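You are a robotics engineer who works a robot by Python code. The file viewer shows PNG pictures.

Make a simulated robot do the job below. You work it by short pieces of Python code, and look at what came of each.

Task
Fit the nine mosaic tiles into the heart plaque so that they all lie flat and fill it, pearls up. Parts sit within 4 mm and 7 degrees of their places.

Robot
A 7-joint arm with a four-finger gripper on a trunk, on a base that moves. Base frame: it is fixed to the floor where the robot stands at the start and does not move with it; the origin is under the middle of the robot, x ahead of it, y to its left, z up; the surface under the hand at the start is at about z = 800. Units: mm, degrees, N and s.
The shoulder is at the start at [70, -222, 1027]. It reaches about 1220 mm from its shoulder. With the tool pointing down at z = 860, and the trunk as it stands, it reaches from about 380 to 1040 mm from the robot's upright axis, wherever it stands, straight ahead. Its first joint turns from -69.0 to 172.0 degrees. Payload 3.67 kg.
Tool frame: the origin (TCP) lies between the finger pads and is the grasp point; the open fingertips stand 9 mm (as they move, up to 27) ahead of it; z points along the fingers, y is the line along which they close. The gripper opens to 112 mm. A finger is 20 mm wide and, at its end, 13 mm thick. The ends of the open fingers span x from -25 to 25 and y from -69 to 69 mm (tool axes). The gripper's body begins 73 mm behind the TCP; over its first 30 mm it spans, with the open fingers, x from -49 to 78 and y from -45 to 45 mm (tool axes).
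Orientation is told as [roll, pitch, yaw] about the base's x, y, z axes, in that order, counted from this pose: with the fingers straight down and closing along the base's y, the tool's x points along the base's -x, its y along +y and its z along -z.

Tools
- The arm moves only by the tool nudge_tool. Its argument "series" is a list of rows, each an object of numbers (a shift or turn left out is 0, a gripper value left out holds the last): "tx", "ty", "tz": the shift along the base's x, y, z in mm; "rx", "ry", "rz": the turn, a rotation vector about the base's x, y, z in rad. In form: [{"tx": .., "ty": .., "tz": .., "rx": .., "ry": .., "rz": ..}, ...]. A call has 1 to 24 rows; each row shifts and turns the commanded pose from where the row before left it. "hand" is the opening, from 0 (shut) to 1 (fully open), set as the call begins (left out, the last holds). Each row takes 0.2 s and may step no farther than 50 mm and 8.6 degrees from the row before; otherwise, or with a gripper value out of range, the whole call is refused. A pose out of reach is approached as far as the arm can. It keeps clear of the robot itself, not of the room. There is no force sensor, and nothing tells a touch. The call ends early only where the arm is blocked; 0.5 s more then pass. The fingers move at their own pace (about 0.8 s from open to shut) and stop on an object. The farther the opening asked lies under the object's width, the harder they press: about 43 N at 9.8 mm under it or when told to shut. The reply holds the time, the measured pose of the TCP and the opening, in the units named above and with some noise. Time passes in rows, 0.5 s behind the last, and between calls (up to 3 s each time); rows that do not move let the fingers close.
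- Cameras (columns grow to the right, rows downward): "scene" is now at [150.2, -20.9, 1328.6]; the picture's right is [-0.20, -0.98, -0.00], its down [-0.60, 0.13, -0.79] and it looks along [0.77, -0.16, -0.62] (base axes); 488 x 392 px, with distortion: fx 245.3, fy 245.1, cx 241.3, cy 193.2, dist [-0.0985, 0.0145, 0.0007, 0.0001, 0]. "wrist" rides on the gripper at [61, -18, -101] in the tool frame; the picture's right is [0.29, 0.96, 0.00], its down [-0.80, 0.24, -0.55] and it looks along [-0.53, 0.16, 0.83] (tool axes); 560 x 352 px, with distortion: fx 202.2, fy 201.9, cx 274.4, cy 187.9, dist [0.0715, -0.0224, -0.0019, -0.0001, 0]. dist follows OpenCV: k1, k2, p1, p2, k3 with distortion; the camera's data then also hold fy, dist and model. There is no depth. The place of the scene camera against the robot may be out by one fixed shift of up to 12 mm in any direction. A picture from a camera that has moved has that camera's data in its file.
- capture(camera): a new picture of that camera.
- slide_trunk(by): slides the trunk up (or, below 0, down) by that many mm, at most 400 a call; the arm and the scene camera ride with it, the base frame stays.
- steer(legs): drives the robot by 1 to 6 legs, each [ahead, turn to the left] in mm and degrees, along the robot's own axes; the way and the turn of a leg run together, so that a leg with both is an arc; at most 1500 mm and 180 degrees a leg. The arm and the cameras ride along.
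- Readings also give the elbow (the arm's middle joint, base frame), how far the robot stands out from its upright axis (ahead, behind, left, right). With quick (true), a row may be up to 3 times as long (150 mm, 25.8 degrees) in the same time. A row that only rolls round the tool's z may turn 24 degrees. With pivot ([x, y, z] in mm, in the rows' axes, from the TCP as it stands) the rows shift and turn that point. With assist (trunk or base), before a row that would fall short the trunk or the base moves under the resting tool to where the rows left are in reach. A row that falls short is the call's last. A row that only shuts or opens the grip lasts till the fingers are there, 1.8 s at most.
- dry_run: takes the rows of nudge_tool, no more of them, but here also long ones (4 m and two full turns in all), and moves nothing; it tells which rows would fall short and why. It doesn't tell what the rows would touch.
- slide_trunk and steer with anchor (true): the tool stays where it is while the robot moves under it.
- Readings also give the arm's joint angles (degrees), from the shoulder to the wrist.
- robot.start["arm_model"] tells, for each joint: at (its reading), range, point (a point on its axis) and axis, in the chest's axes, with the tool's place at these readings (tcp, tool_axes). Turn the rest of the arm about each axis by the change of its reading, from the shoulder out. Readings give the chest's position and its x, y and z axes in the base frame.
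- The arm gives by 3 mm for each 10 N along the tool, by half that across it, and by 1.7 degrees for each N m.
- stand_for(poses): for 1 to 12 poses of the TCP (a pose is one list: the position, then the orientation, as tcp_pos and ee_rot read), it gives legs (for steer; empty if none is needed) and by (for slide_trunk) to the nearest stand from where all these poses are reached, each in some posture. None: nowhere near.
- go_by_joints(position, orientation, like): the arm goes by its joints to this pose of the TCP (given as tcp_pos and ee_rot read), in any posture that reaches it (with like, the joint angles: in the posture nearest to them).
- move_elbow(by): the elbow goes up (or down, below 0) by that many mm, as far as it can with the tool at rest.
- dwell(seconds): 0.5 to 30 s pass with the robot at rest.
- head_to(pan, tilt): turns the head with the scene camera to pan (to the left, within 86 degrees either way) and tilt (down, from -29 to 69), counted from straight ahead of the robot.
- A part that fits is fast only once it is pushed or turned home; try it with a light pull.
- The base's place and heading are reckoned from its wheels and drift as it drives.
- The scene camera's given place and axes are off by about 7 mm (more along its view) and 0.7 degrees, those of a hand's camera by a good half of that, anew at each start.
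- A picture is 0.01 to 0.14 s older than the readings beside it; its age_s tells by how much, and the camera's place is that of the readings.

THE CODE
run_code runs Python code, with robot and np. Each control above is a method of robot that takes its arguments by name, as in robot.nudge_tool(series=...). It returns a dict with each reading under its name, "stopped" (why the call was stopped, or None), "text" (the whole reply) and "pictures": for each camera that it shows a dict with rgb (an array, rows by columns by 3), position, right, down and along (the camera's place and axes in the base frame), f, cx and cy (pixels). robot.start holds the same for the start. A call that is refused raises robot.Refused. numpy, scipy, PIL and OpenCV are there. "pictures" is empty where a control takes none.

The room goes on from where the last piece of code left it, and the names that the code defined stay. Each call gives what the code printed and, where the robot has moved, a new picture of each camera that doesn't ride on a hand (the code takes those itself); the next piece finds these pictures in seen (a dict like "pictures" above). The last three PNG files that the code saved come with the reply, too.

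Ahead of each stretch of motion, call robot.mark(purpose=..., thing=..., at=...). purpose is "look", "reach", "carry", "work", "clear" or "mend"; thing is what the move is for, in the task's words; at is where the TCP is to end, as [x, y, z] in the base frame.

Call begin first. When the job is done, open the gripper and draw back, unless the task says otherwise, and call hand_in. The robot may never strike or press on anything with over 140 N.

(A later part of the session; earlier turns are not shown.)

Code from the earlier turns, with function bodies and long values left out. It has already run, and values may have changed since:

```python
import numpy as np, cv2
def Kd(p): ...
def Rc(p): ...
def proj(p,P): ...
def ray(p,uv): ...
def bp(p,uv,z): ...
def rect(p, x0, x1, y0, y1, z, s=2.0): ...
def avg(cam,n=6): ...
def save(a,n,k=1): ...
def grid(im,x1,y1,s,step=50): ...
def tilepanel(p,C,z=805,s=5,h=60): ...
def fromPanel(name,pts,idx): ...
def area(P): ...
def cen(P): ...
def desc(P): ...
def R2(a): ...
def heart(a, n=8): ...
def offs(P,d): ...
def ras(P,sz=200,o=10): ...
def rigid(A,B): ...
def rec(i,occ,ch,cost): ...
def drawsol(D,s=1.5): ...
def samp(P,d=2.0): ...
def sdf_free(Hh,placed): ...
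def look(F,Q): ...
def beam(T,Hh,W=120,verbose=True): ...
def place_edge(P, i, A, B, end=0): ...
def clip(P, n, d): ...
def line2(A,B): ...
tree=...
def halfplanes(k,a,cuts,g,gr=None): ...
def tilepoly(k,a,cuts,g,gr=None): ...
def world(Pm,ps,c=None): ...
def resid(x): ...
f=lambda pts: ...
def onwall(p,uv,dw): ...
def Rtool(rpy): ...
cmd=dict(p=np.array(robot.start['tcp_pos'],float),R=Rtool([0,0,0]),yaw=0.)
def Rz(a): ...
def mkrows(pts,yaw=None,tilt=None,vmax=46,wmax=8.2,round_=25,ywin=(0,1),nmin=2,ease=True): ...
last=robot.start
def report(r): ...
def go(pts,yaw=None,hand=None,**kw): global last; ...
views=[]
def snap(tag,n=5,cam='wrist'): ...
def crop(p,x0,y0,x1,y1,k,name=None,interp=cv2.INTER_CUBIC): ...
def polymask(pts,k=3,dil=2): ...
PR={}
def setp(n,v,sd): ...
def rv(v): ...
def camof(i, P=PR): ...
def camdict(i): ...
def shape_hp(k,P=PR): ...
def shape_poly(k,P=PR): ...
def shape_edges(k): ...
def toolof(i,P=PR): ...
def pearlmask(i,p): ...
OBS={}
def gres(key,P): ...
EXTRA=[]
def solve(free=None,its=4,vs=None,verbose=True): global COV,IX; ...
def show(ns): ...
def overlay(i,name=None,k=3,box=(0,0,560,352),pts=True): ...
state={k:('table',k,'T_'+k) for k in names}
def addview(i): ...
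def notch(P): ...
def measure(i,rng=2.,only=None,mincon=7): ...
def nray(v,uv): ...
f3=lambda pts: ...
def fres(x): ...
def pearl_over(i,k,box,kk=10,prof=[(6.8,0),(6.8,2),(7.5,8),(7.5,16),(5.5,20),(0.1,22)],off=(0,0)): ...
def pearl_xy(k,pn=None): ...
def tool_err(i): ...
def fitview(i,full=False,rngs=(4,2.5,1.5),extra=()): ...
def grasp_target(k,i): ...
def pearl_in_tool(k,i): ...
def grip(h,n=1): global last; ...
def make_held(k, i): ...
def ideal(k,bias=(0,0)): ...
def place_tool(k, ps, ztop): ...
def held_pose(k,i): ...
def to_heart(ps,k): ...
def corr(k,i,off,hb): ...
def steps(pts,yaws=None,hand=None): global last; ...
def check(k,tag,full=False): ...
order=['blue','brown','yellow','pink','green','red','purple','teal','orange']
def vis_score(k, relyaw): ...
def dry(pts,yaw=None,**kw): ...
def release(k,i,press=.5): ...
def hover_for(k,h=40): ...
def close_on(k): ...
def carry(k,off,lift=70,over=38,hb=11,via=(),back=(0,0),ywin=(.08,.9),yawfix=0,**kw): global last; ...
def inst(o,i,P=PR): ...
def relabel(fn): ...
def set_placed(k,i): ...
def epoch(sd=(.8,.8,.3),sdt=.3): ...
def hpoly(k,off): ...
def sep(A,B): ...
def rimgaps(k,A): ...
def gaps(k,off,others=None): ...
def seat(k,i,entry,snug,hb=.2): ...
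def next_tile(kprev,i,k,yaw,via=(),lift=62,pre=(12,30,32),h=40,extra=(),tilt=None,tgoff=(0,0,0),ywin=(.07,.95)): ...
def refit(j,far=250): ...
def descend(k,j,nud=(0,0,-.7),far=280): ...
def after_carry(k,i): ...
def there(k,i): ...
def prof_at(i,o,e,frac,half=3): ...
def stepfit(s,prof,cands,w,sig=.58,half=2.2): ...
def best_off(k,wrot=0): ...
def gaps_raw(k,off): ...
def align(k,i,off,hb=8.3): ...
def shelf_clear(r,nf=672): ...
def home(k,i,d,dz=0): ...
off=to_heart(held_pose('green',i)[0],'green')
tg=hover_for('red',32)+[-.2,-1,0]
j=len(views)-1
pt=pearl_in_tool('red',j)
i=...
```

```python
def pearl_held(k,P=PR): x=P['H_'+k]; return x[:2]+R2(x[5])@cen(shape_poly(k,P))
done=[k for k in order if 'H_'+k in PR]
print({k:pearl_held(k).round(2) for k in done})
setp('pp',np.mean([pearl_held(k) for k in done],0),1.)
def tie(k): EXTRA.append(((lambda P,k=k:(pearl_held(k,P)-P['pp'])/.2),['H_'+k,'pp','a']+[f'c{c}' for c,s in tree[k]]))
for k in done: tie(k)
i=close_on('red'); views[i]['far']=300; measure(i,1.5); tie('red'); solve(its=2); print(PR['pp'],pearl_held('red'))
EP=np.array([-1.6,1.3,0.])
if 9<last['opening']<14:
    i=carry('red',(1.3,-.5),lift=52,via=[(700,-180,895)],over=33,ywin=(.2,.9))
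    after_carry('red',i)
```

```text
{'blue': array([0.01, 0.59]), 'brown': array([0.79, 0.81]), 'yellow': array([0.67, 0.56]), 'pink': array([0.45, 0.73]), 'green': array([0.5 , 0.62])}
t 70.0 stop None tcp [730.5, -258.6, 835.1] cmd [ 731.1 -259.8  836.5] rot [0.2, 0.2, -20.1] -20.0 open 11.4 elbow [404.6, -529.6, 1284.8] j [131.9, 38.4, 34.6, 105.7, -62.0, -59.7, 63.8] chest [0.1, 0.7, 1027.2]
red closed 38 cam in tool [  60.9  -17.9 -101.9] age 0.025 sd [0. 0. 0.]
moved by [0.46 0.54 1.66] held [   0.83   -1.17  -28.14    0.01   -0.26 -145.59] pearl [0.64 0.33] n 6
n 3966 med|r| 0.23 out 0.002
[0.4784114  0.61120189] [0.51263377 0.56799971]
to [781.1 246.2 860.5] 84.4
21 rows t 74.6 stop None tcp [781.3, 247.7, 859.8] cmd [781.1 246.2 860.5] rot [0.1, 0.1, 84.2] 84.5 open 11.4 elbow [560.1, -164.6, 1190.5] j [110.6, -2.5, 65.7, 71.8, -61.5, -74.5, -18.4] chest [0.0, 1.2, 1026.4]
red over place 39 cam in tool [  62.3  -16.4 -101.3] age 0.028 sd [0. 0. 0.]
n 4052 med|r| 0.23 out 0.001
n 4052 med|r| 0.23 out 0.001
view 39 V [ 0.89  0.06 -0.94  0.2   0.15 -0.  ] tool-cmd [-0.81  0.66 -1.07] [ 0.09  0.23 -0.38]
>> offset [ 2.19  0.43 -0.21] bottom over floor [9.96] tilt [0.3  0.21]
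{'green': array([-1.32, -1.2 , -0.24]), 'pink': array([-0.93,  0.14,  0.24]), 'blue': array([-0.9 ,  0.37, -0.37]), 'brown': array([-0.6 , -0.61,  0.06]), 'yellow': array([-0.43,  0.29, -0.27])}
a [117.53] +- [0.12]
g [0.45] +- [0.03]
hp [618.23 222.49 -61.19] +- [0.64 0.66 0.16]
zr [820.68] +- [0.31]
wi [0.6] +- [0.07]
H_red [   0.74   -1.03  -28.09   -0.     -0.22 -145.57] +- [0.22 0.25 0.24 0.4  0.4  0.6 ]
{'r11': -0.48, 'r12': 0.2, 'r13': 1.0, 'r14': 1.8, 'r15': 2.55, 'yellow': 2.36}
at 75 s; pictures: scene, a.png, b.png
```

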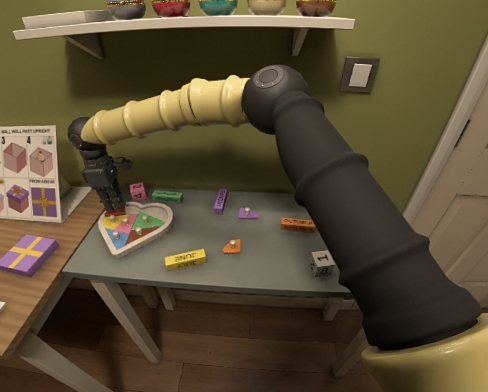

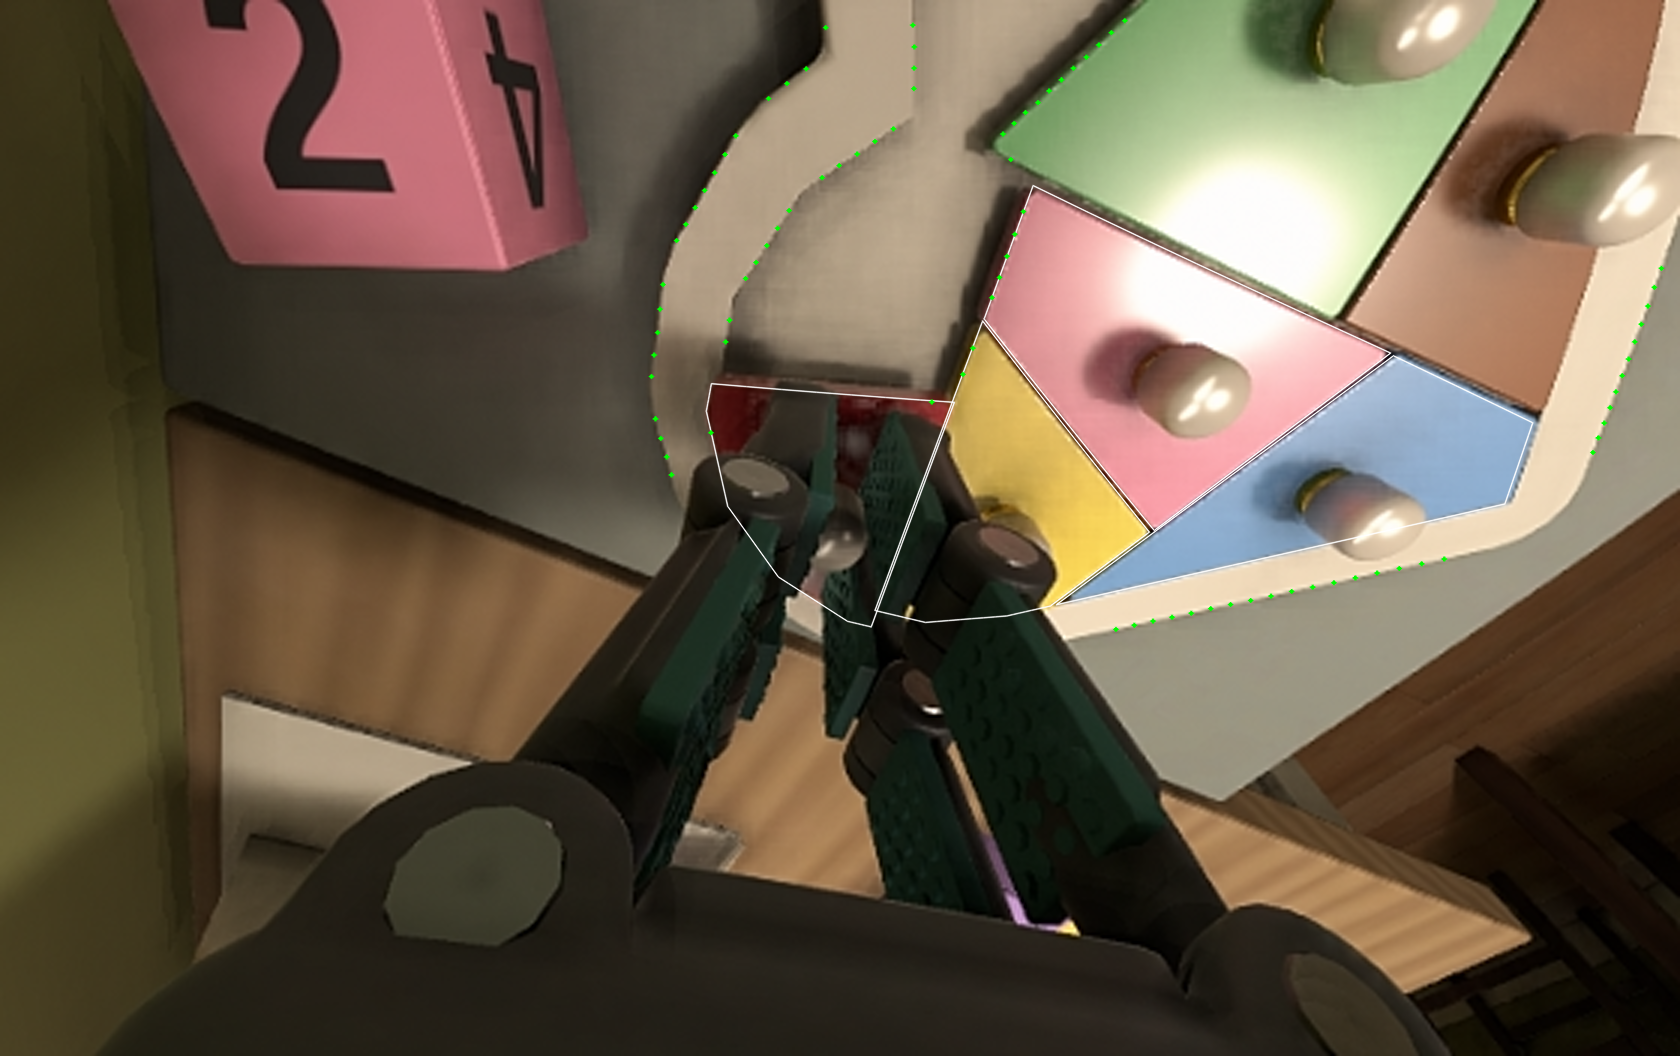

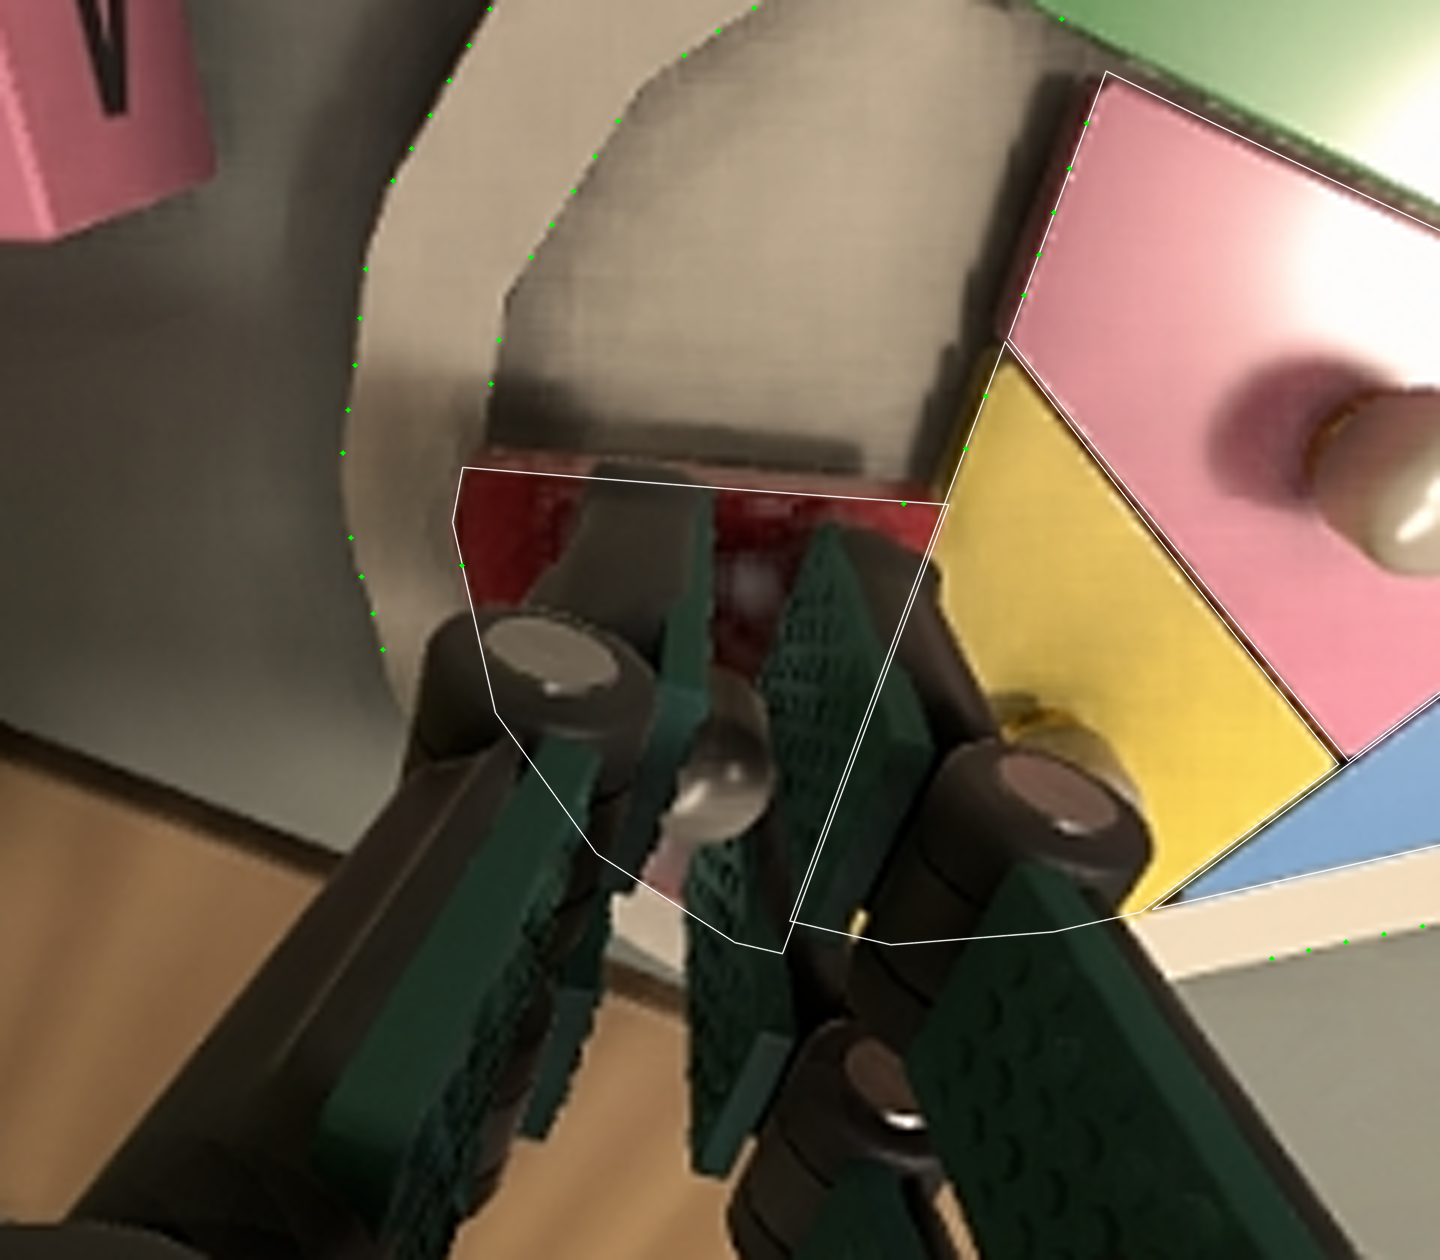

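```python
print(gaps('red',(1.3,-.6,0)))
i=align('red',i,(.8,-.85,0),hb=8.6)
```

```text
{'r11': 0.83, 'r12': 1.39, 'r13': 1.89, 'r14': 2.27, 'r15': 2.47, 'yellow': 0.89}
t 75.5 stop None tcp [779.5, 247.2, 858.7] cmd [779.3 246.8 859.1] rot [0.1, 0.1, 84.7] 84.8 open 11.4 elbow [560.1, -164.6, 1190.5] j [110.6, -2.6, 65.6, 71.9, -61.5, -74.3, -18.7] chest [0.0, 1.1, 1026.4]
red aligned 40 cam in tool [  60.   -17.8 -101.4] age 0.032 sd [0. 0. 0.]
view 40 V [-0.37 -0.89 -1.31  0.14  0.28 -0.07] tool-cmd [-0.37  0.83 -1.08] [ 0.09  0.23 -0.13]
>> offset [ 0.86 -0.38  0.25] bottom over floor [8.6] tilt [0.3  0.21]
{'r11': 0.81, 'r12': 1.16, 'r13': 1.56, 'r14': 1.87, 'r15': 2.05, 'yellow': 0.7}
at 75 s; pictures: scene
```

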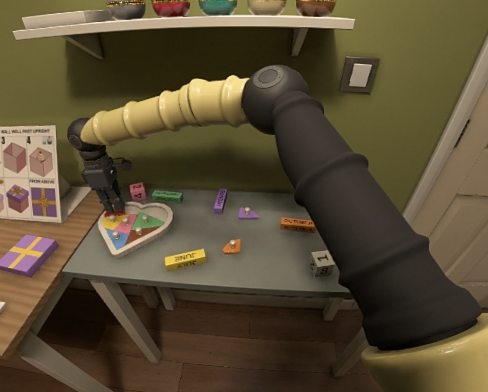

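```python
def sink(k,i,entry,snug,hb=.3):
    a,ya=corr(k,i,entry,7.); b,yb=corr(k,i,snug,hb); print('entry',gaps(k,entry),'snug',gaps(k,snug))
    steps([a,a-[0,0,1.8],a-[0,0,4],(a+b)/2-[0,0,2],b],[ya,ya,ya,yb])
    i=check(k,k+' down'); print(gaps(k,to_heart(held_pose(k,i)[0],k)))
    overlay(i,'a.png',6,(160,50,400,260)); crop(views[i],160,50,400,260,6,'b.png'); return i
i=sink('red',i,(.9,-.38,.1),(-.5,.35,.1))
```

```text
entry {'r11': 0.83, 'r12': 1.21, 'r13': 1.58, 'r14': 1.88, 'r15': 2.04, 'yellow': 0.81} snug {'r11': 1.01, 'r12': 0.77, 'r13': 0.6, 'r14': 0.49, 'r15': 0.47, 'yellow': 0.71}
t 76.8 stop None tcp [779.3, 250.6, 849.3] cmd [779.3 248.4 850.8] rot [0.1, 0.1, 84.7] 84.6 open 11.4 elbow [559.9, -163.9, 1189.0] j [110.2, -2.9, 65.2, 71.8, -61.6, -73.8, -18.7] chest [0.0, 1.1, 1026.4]
red down 41 cam in tool [  61.3  -19.3 -101.9] age 0.038 sd [0. 0. 0.]
view 41 V [-1.41 -0.74 -0.7   0.12  0.21 -0.11] tool-cmd [-0.4   1.3  -1.08] [0.07 0.29 0.02]
>> offset [-0.93  0.52  0.25] bottom over floor [0.3] tilt [0.28 0.27]
{'r11': 1.05, 'r12': 0.62, 'r13': 0.32, 'r14': 0.12, 'r15': 0.06, 'yellow': 0.55}
at 77 s; pictures: scene, a.png, b.png
```

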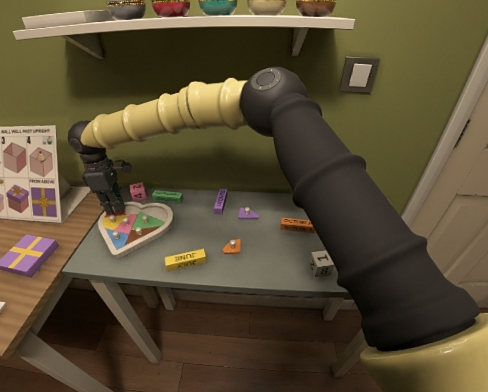

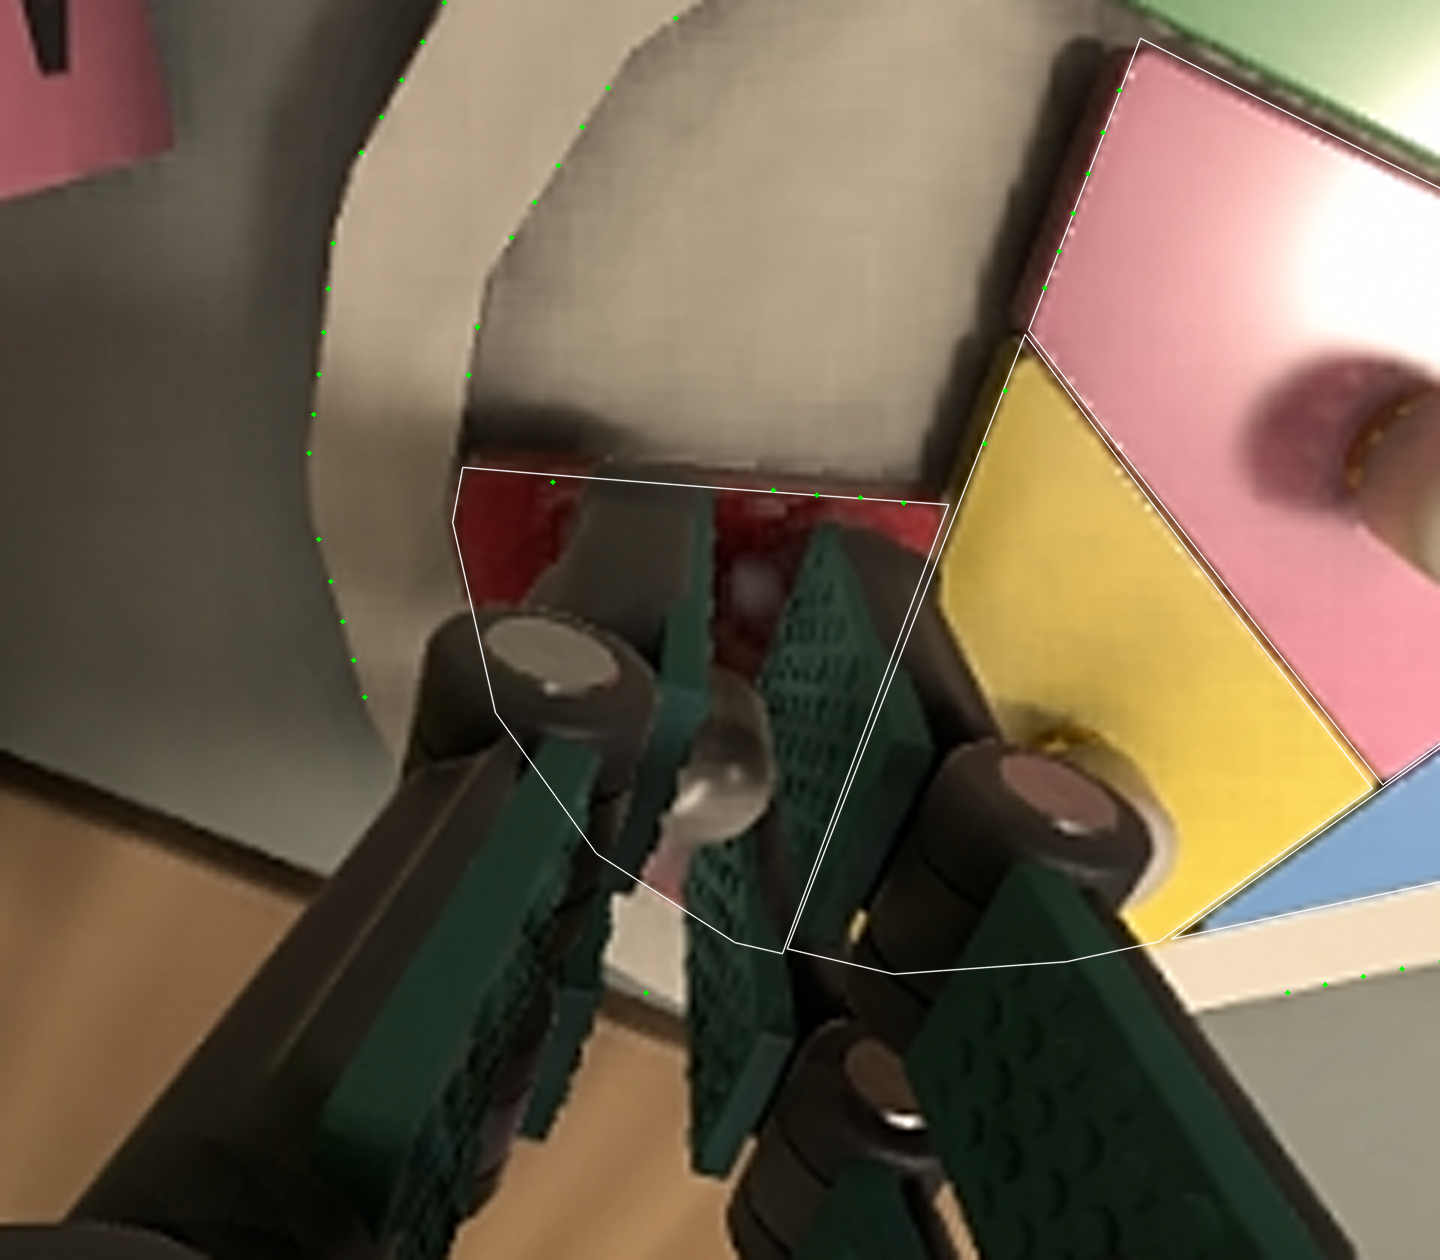

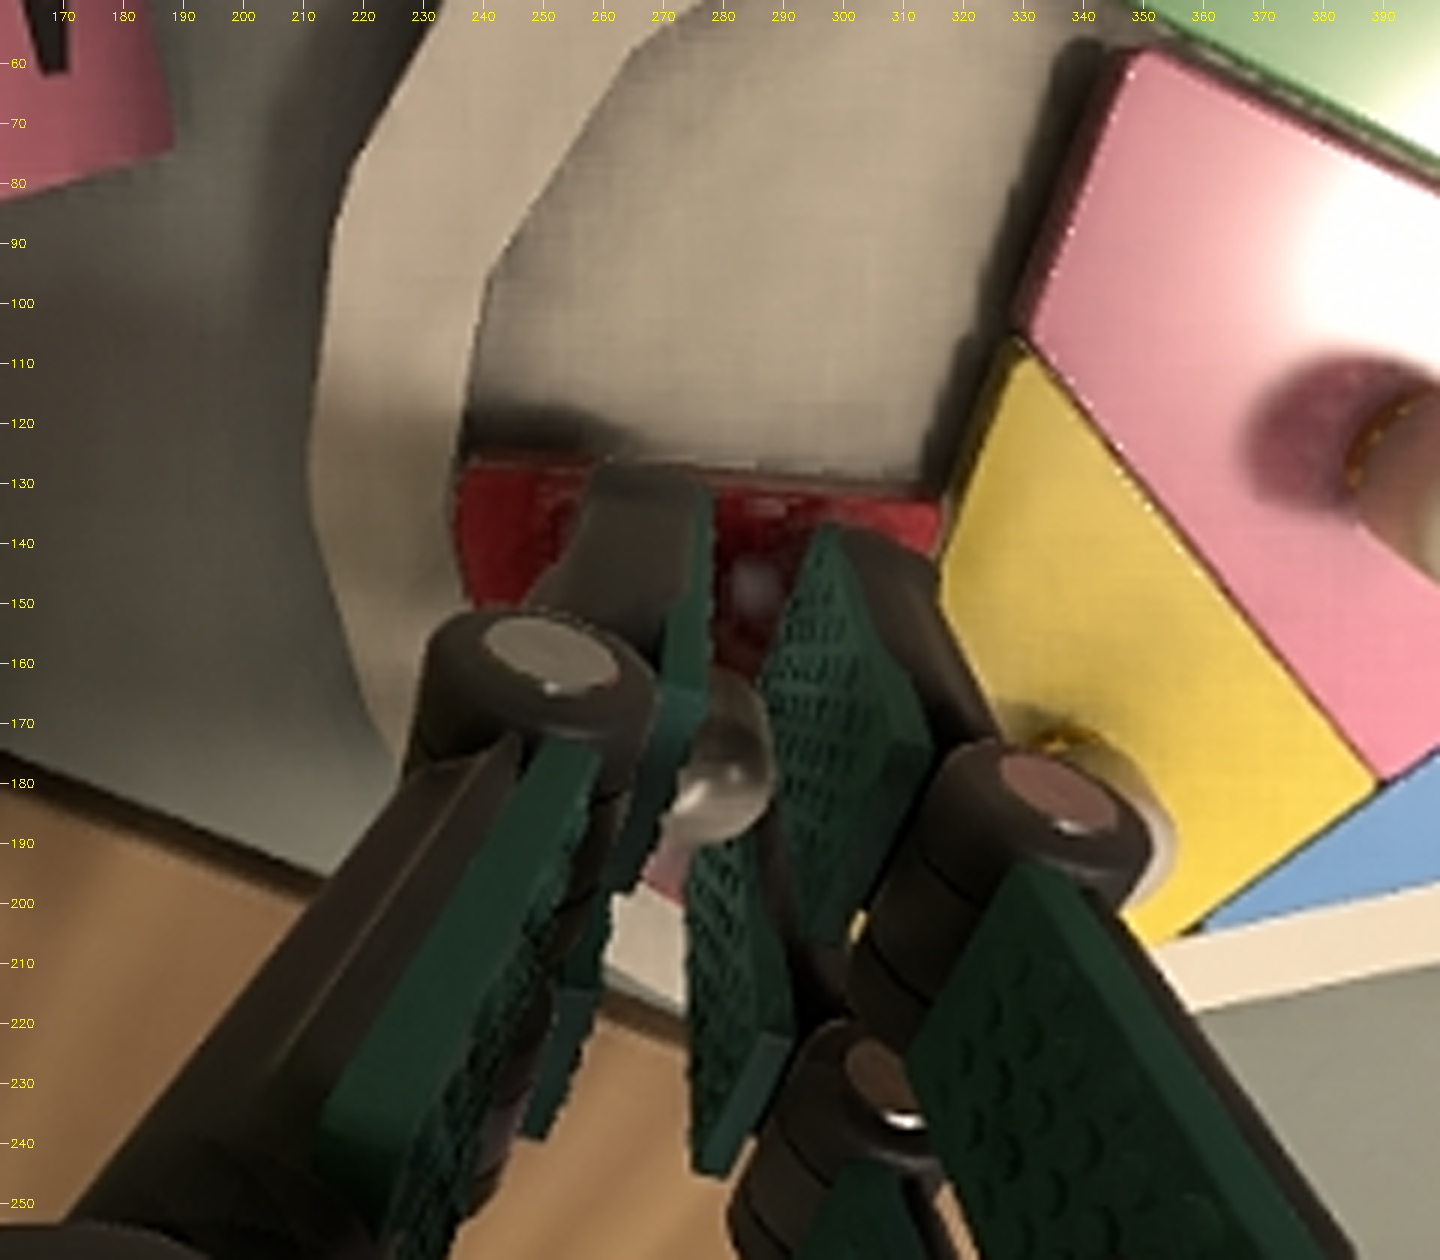

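```python
j=next_tile('red',i,'teal',73,lift=55,via=[(540,-330,915)],pre=(8,28,28),h=38,tgoff=(1.3,-.8,0))
refit(j,250); print(pearl_in_tool('teal',j)); overlay(j,'a.png')
b=best_off('teal'); print(b,gaps('teal',b))
```

```text
t 77.3 stop None tcp [779.5, 250.6, 849.0] cmd [779.3 248.4 850.8] rot [0.1, 0.1, 84.7] 84.6 open 31.0 elbow [559.9, -163.9, 1189.0] j [110.2, -2.9, 65.1, 71.7, -61.6, -73.8, -18.7] chest [0.0, 1.2, 1026.4]
21 rows t 82.0 stop None tcp [468.8, -511.7, 872.1] cmd [ 468.2 -512.2  874.2] rot [-0.3, -0.3, 73.2] 73.0 open 31.0 elbow [60.3, -740.1, 977.8] j [142.7, 98.2, 50.1, 129.0, -87.2, -103.5, -39.5] chest [-0.3, -1.1, 1028.8]
over teal 42 cam in tool [  60.3  -17.8 -100.9] age 0.028 sd [0. 0. 0.]
n 4231 med|r| 0.23 out 0.001
n 4231 med|r| 0.23 out 0.001
view 42 V [-0.48 -0.9   1.01 -0.01  0.07 -0.04] tool-cmd [ 0.41  0.39 -1.13] [ 0.2  -0.43  0.09]
[-0.37  3.63 65.16]
n 4231 med|r| 0.23 out 0.001
[-0.37  3.63 65.16]
[-0.52849026  0.33754698  0.03865453] {'r9': 1.46, 'r10': 1.27, 'r11': 1.04, 'r12': 3.51, 'green': 1.43, 'pink': 1.24, 'red': 1.3, 'yellow': 1.06}
at 82 s; pictures: scene, a.png
```

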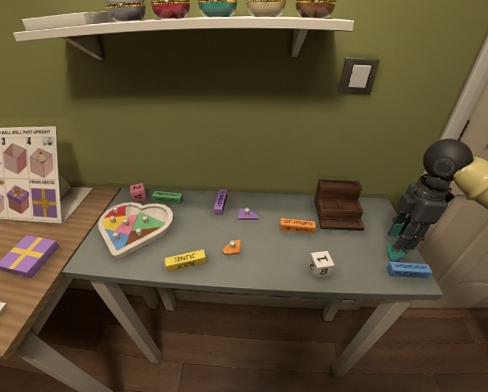

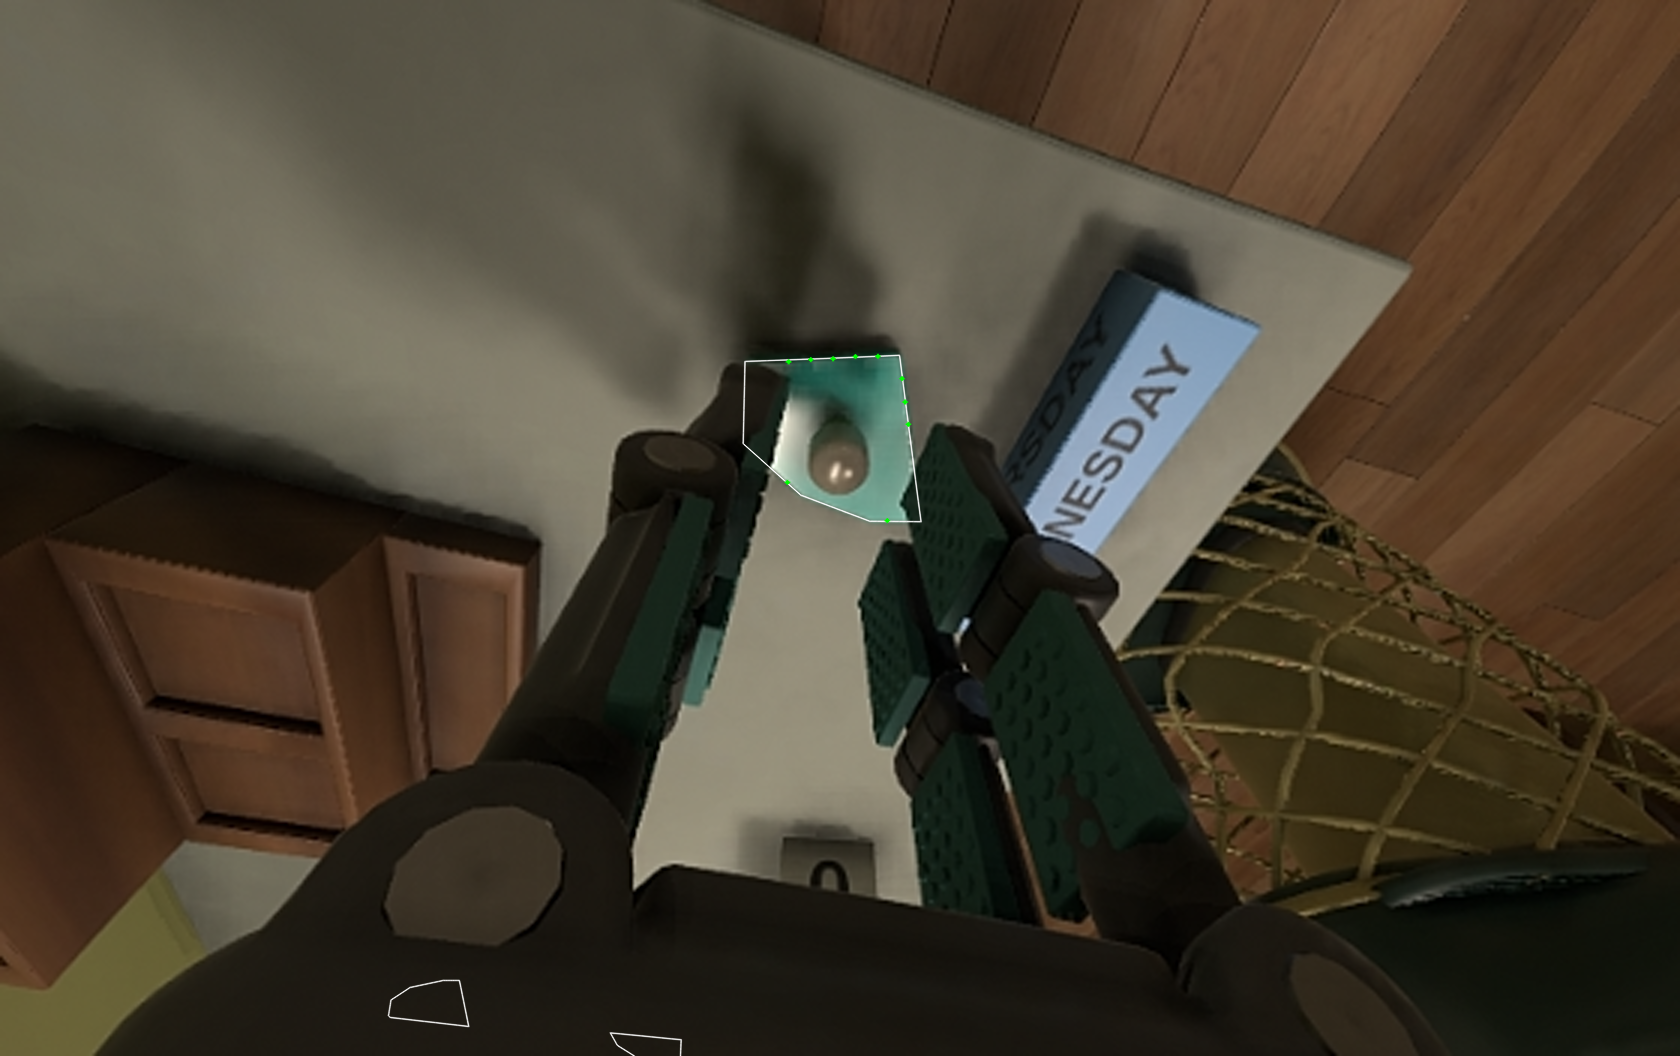

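```python
print('block',bp(camdict(j),f3([(1117,272),(1010,460)]),PR['zt'][0]).round(),pearl_xy('teal'))
i=descend('teal',j,(0,0,0),far=250); ok=there('teal',i); overlay(i,'c.png',6,(170,70,400,260))
EP=np.array([-2.3,1.6,0.])
if ok or np.hypot(*pearl_in_tool('teal',i)[:2])<2.2 and len(OBS.get((i,state['teal']),[[]])[0])>=4:
    i=close_on('teal'); views[i]['far']=250; measure(i,1.5); tie('teal'); solve(its=2); print(PR['pp'],pearl_held('teal'))
    if 9<last['opening']<14:
        i=carry('teal',(-.5,.3),lift=72,via=[(520,-380,918)],over=33)
        after_carry('teal',i)
```

```text
block [[ 397. -551.  801.]
 [ 414. -501.  801.]] [ 465.72834144 -510.19621983]
move [ -3.    1.6 -36.9]
t 83.5 stop None tcp [467.4, -510.6, 836.5] cmd [ 465.2 -510.6  837.3] rot [-0.2, -0.1, 73.1] 73.0 open 31.0 elbow [51.2, -736.8, 971.2] j [140.7, 99.5, 48.0, 130.1, -90.4, -100.8, -39.7] chest [-0.2, -1.1, 1028.8]
at teal 43 cam in tool [  61.6  -16.3 -101.6] age 0.052 sd [0. 0. 0.]
n 4236 med|r| 0.23 out 0.001
n 4236 med|r| 0.23 out 0.001
view 43 V [-0.11 -0.71 -0.23 -0.07  0.01 -0.  ] tool-cmd [ 0.48 -0.55 -0.39] [ 0.12 -0.32  0.08]
[-1.04  0.43 29.03]
edges 5 colour [26. 36. 27.] [-1.04  0.43 29.03]
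t 85.0 stop None tcp [467.6, -511.1, 836.3] cmd [ 465.2 -510.6  837.3] rot [-0.1, -0.2, 73.1] 73.0 open 11.4 elbow [51.2, -736.8, 971.2] j [140.6, 99.5, 48.0, 130.0, -90.4, -100.8, -39.8] chest [-0.3, -1.1, 1028.8]
teal closed 44 cam in tool [  60.3  -15.5 -102.1] age 0.025 sd [0. 0. 0.]
moved by [-0.04  0.68  0.79] held [  4.06  -0.12 -29.31   0.2    0.26 -38.77] pearl [0.87 0.21] n 4
n 4240 med|r| 0.23 out 0.001
[0.509365   0.55960668] [0.58070857 0.49555869]
to [780.3 202.1 861.7] -22.3
23 rows t 90.2 stop None tcp [780.6, 203.4, 860.5] cmd [780.3 202.1 861.7] rot [-0.2, 0.0, -22.4] -22.2 open 11.4 elbow [544.7, -178.6, 1246.6] j [117.0, -0.9, 56.8, 76.8, -53.3, -67.9, 84.4] chest [0.6, -0.2, 1026.3]
teal over place 45 cam in tool [  62.7  -19.  -103.4] age 0.048 sd [0. 0. 0.]
n 4375 med|r| 0.23 out 0.001
n 4380 med|r| 0.23 out 0.001
view 45 V [-0.15  1.09 -1.38 -0.28  0.07 -0.11] tool-cmd [-1.84  1.53 -0.13] [-0.48  0.08 -0.23]
>> offset [-0.54  0.65 -0.94] bottom over floor [10.81] tilt [-0.16  0.22]
{'green': array([-1.06, -1.09, -0.66]), 'pink': array([-0.93,  0.14,  0.24]), 'red': array([-0.93,  0.52,  0.25]), 'blue': array([-0.9 ,  0.37, -0.37]), 'brown': array([-0.6 , -0.61,  0.06]), 'yellow': array([-0.46,  0.25, -0.29])}
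a [117.56] +- [0.11]
g [0.48] +- [0.03]
hp [618.33 221.79 -61.1 ] +- [0.65 0.66 0.17]
zr [820.77] +- [0.3]
wi [0.55] +- [0.06]
H_teal [  3.74   0.23 -29.34   0.24   0.24 -39.56] +- [0.23 0.22 0.25 0.4  0.4  0.79]
{'r9': 1.37, 'r10': 0.79, 'r11': 0.34, 'r12': 2.95, 'green': 2.36, 'pink': 1.13, 'red': 0.8, 'yellow': 1.52}
at 90 s; pictures: scene, c.png, a.png, b.png
```

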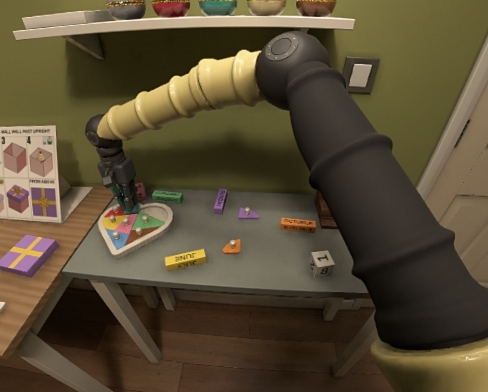

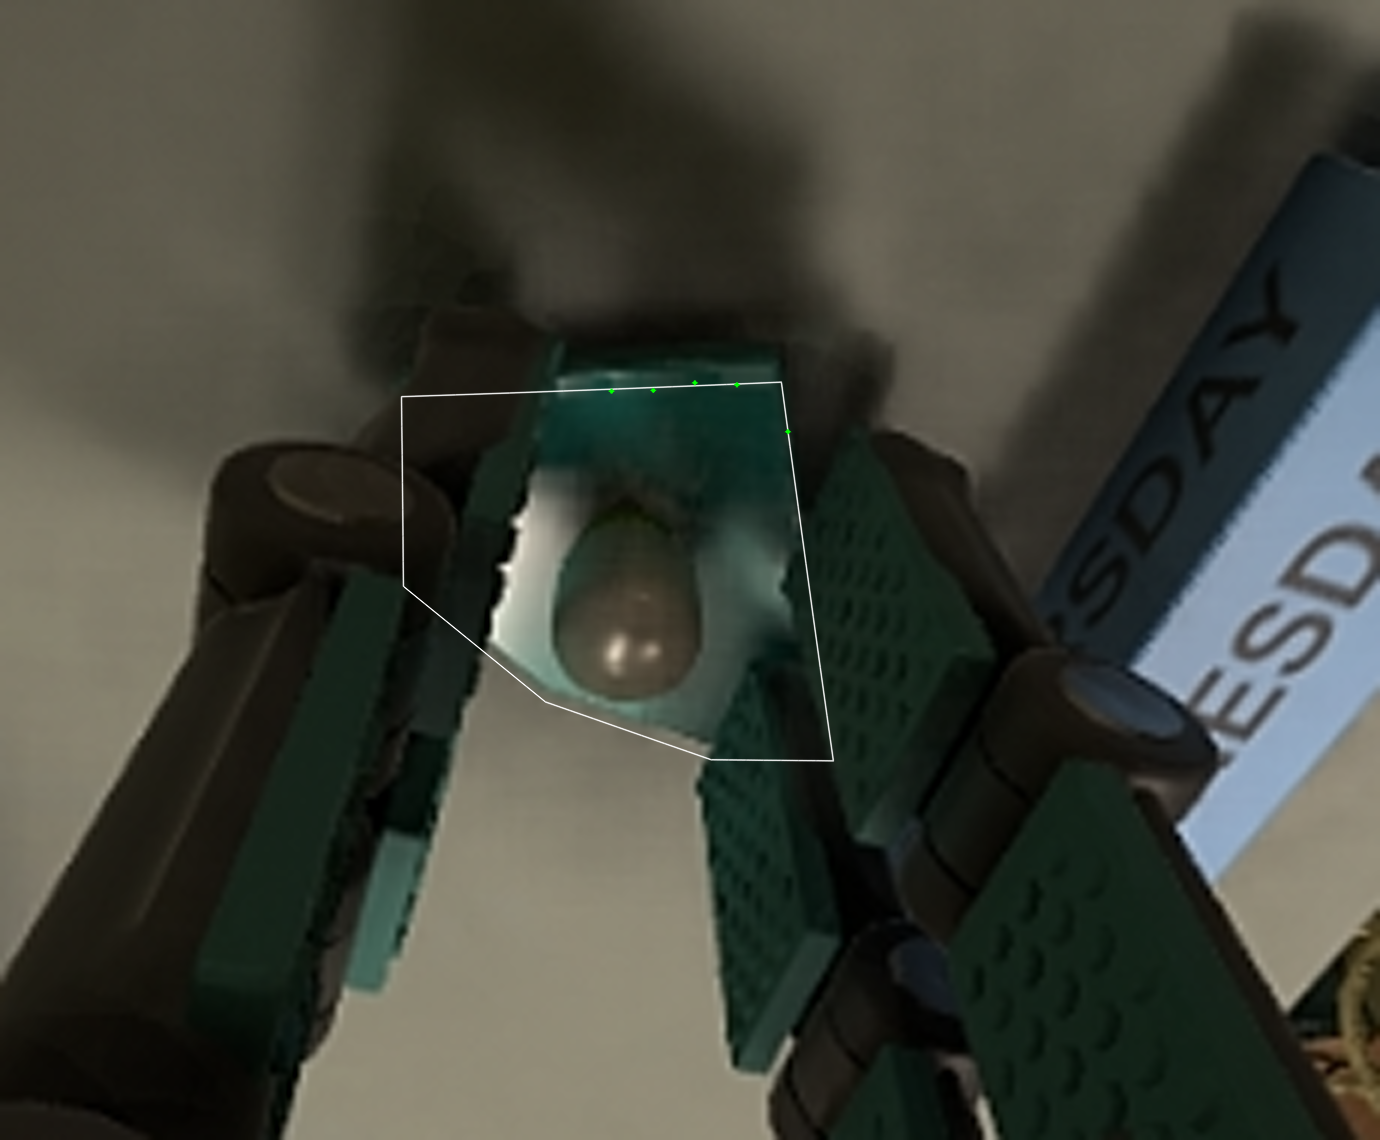

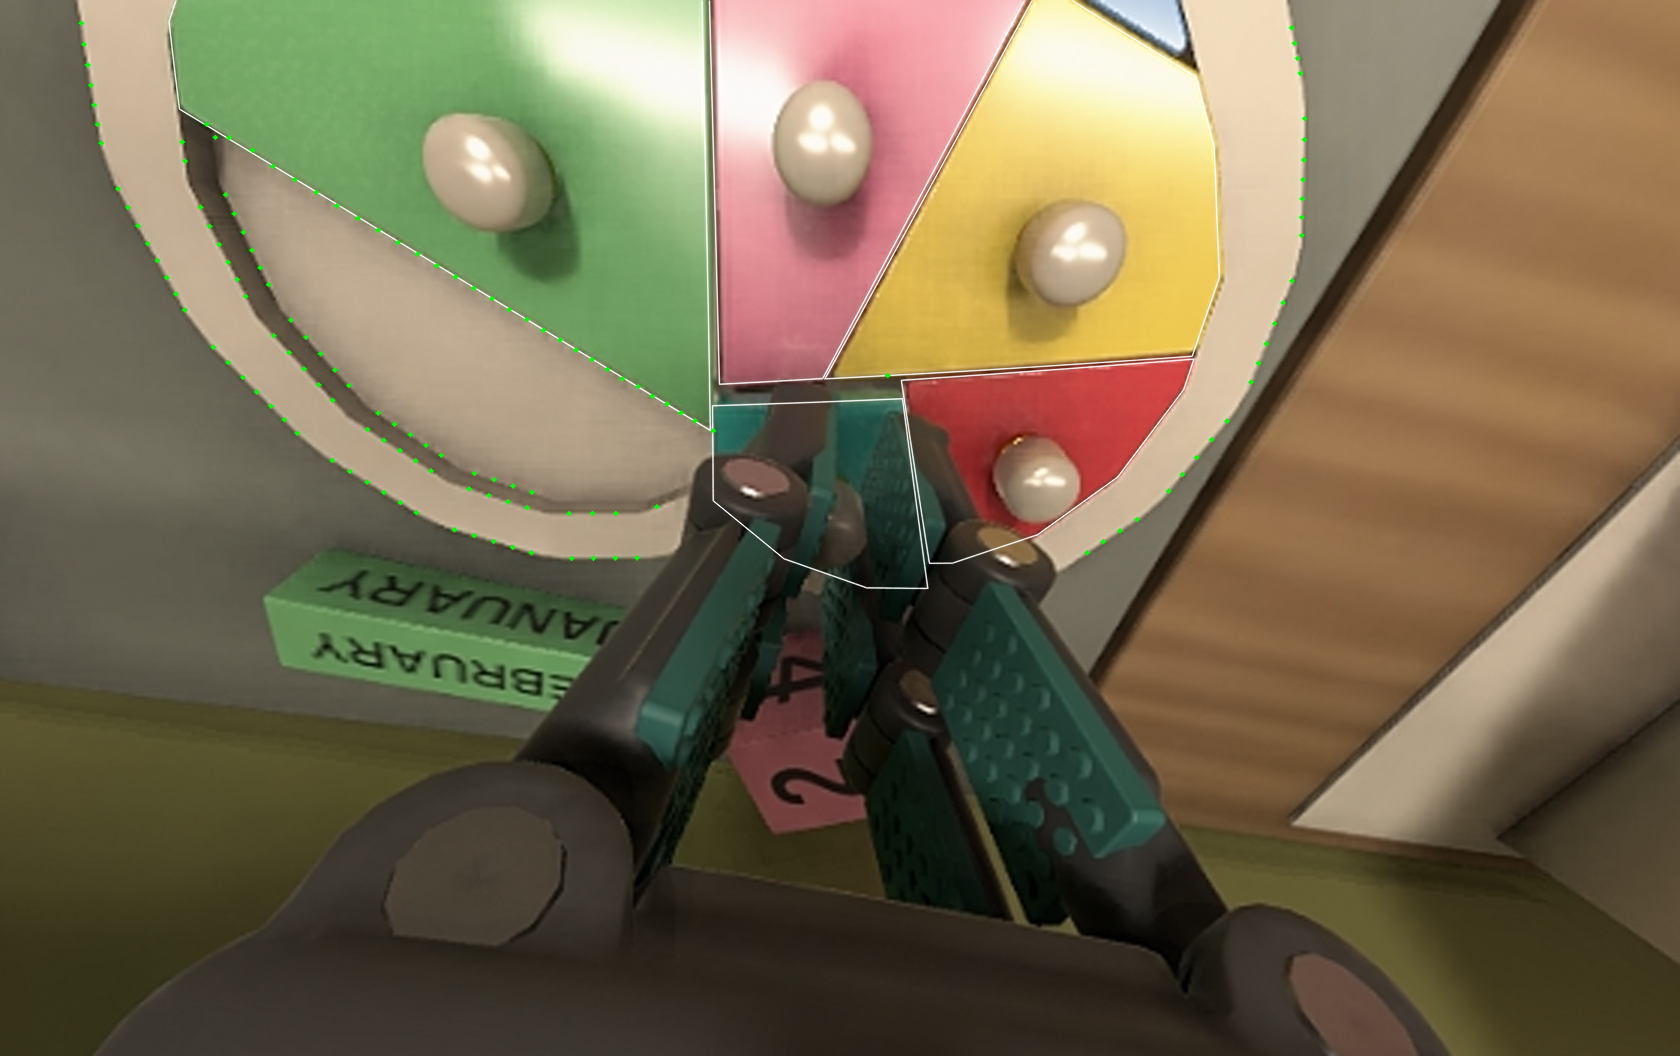

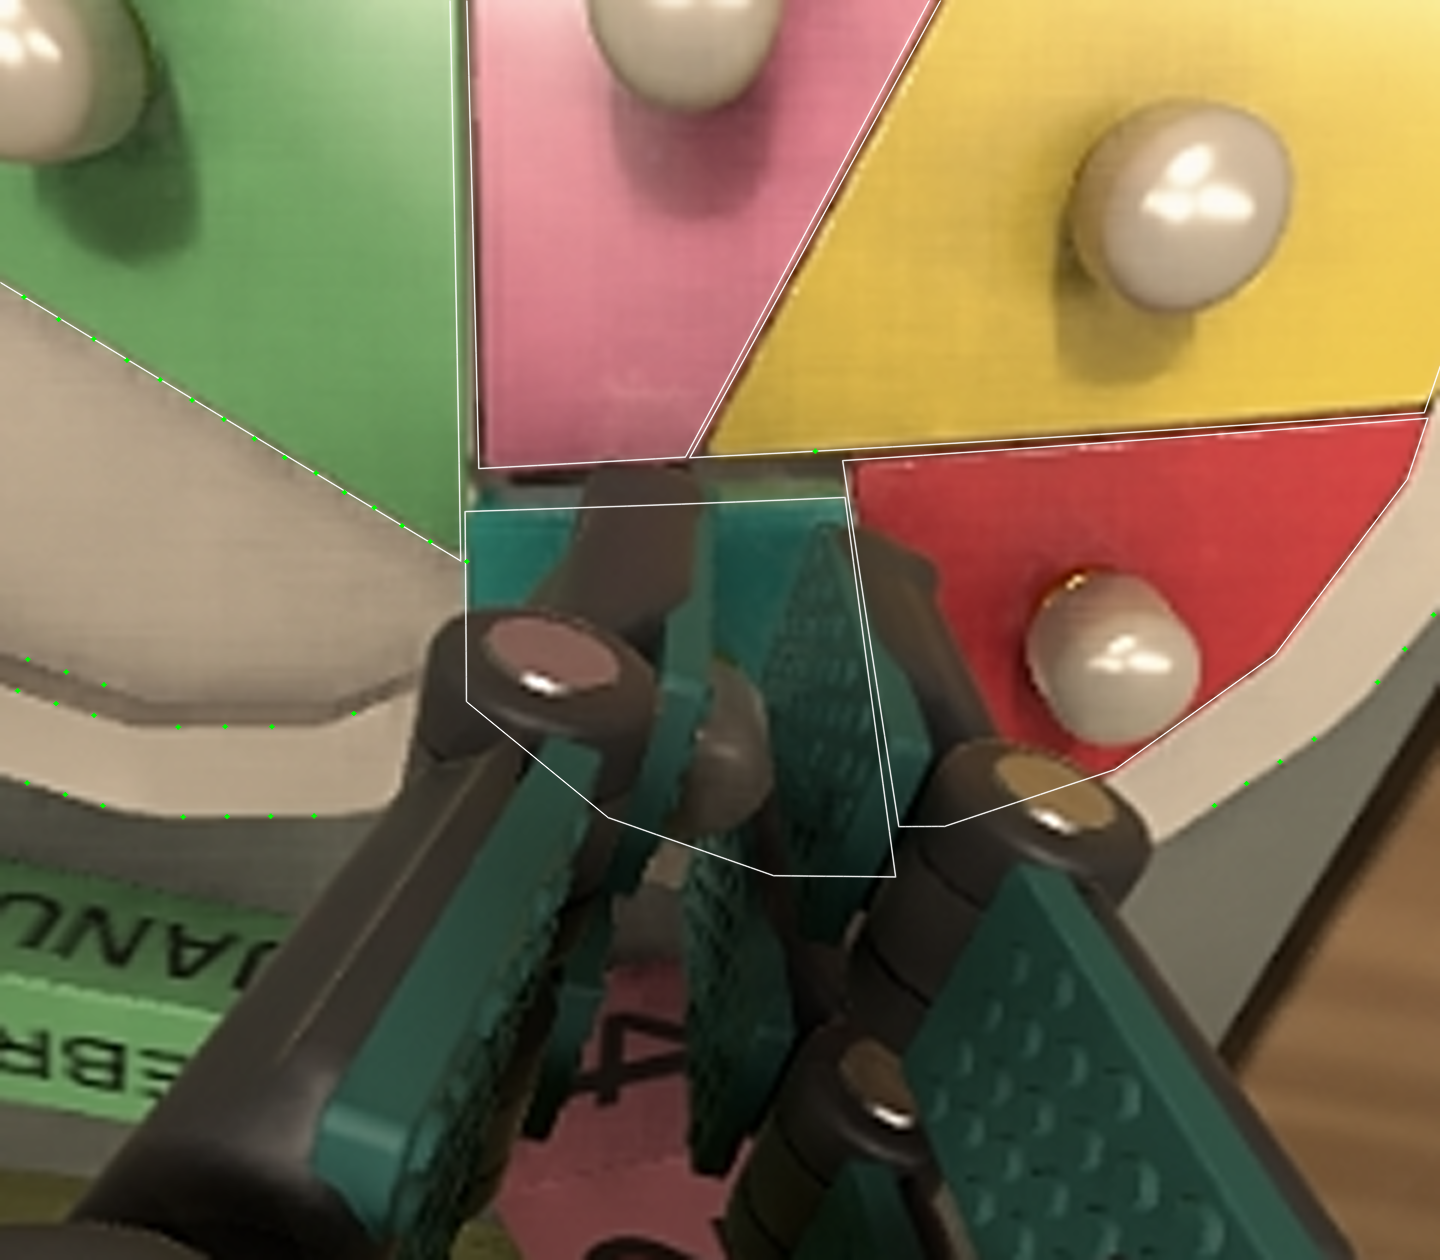

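```python
box=(228,118,312,205)
save(np.hstack([crop(views[45],*box,10),overlay(45,None,10,box)]),'a.png')
def boost(a): return 255*(np.clip(a,0,255)/255)**.6
save(np.hstack([boost(overlay(44,None,10,box)),boost(overlay(42,None,10,(238,105,322,192)))]),'b.png')
print([(e,round(np.linalg.norm(b-a))) for e,a,b,n in shape_edges('teal')])
prof_at(45,state['teal'],11,.15,2); prof_at(45,state['teal'],11,.85,2); prof_at(45,state['teal'],10,.22,2); prof_at(45,state['teal'],1,.4,1.5)
```

```text
[(np.int64(0), 23), (np.int64(1), 23), (np.int64(2), 16), (np.int64(12), 50), (np.int64(11), 40), (np.int64(10), 23)]
teal 11 [291. 133.] w 3.7
 Y  [ 72  76  79  81  83  83  87  95 101 106 107 104 103 103 102 101  97  89  81  76  72]
 Cb [  5   5   5   5   4   4   2  -1  -5 -10 -16 -21 -24 -25 -25 -23 -21 -19 -17 -16 -16]
 Cr [-34 -35 -36 -36 -36 -36 -35 -32 -29 -24 -19 -13  -8  -5  -3  -1   1   3   4   6   7]
teal 11 [246. 134.] w 3.7
 Y  [82 83 85 87 84 81 85 90 93 96 96 96 92 89 89 88 84 78 59 44 43]
 Cb [  7   7   7   7   7   6   6   5   3   2   0  -2  -4  -5  -6  -6  -7  -8  -8  -9 -10]
 Cr [-44 -44 -44 -44 -44 -43 -41 -40 -36 -31 -25 -19 -13  -8  -5  -2   0   2   4   6   9]
teal 10 [237. 142.] w -1.7
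 Y  [ 86  86  87  88  89  89  90  88  85  97 112 116 119 120 120 120 120 121 122 126 131]
 Cb [  7   7   7   7   7   6   5   2  -1  -6 -12 -16 -21 -23 -24 -25 -25 -25 -25 -24 -24]
 Cr [-46 -46 -46 -46 -46 -45 -44 -39 -33 -25 -17 -10  -4  -1   1   3   4   5   6   7   8]
teal 1 [272. 190.] w -5.0
 Y  [31 30 30 30 30 31 32 33 34 35 45 60 71 75 76 76 76 76 78 78 79]
 Cb [ -8  -9  -9  -9 -10 -10 -10 -10  -9 -10 -10 -11 -13 -14 -14 -15 -16 -16 -16 -16 -16]
 Cr [2 2 2 3 3 2 2 1 1 1 1 3 4 6 7 8 9 9 9 9 9]
at 90 s; pictures: a.png, b.png
```

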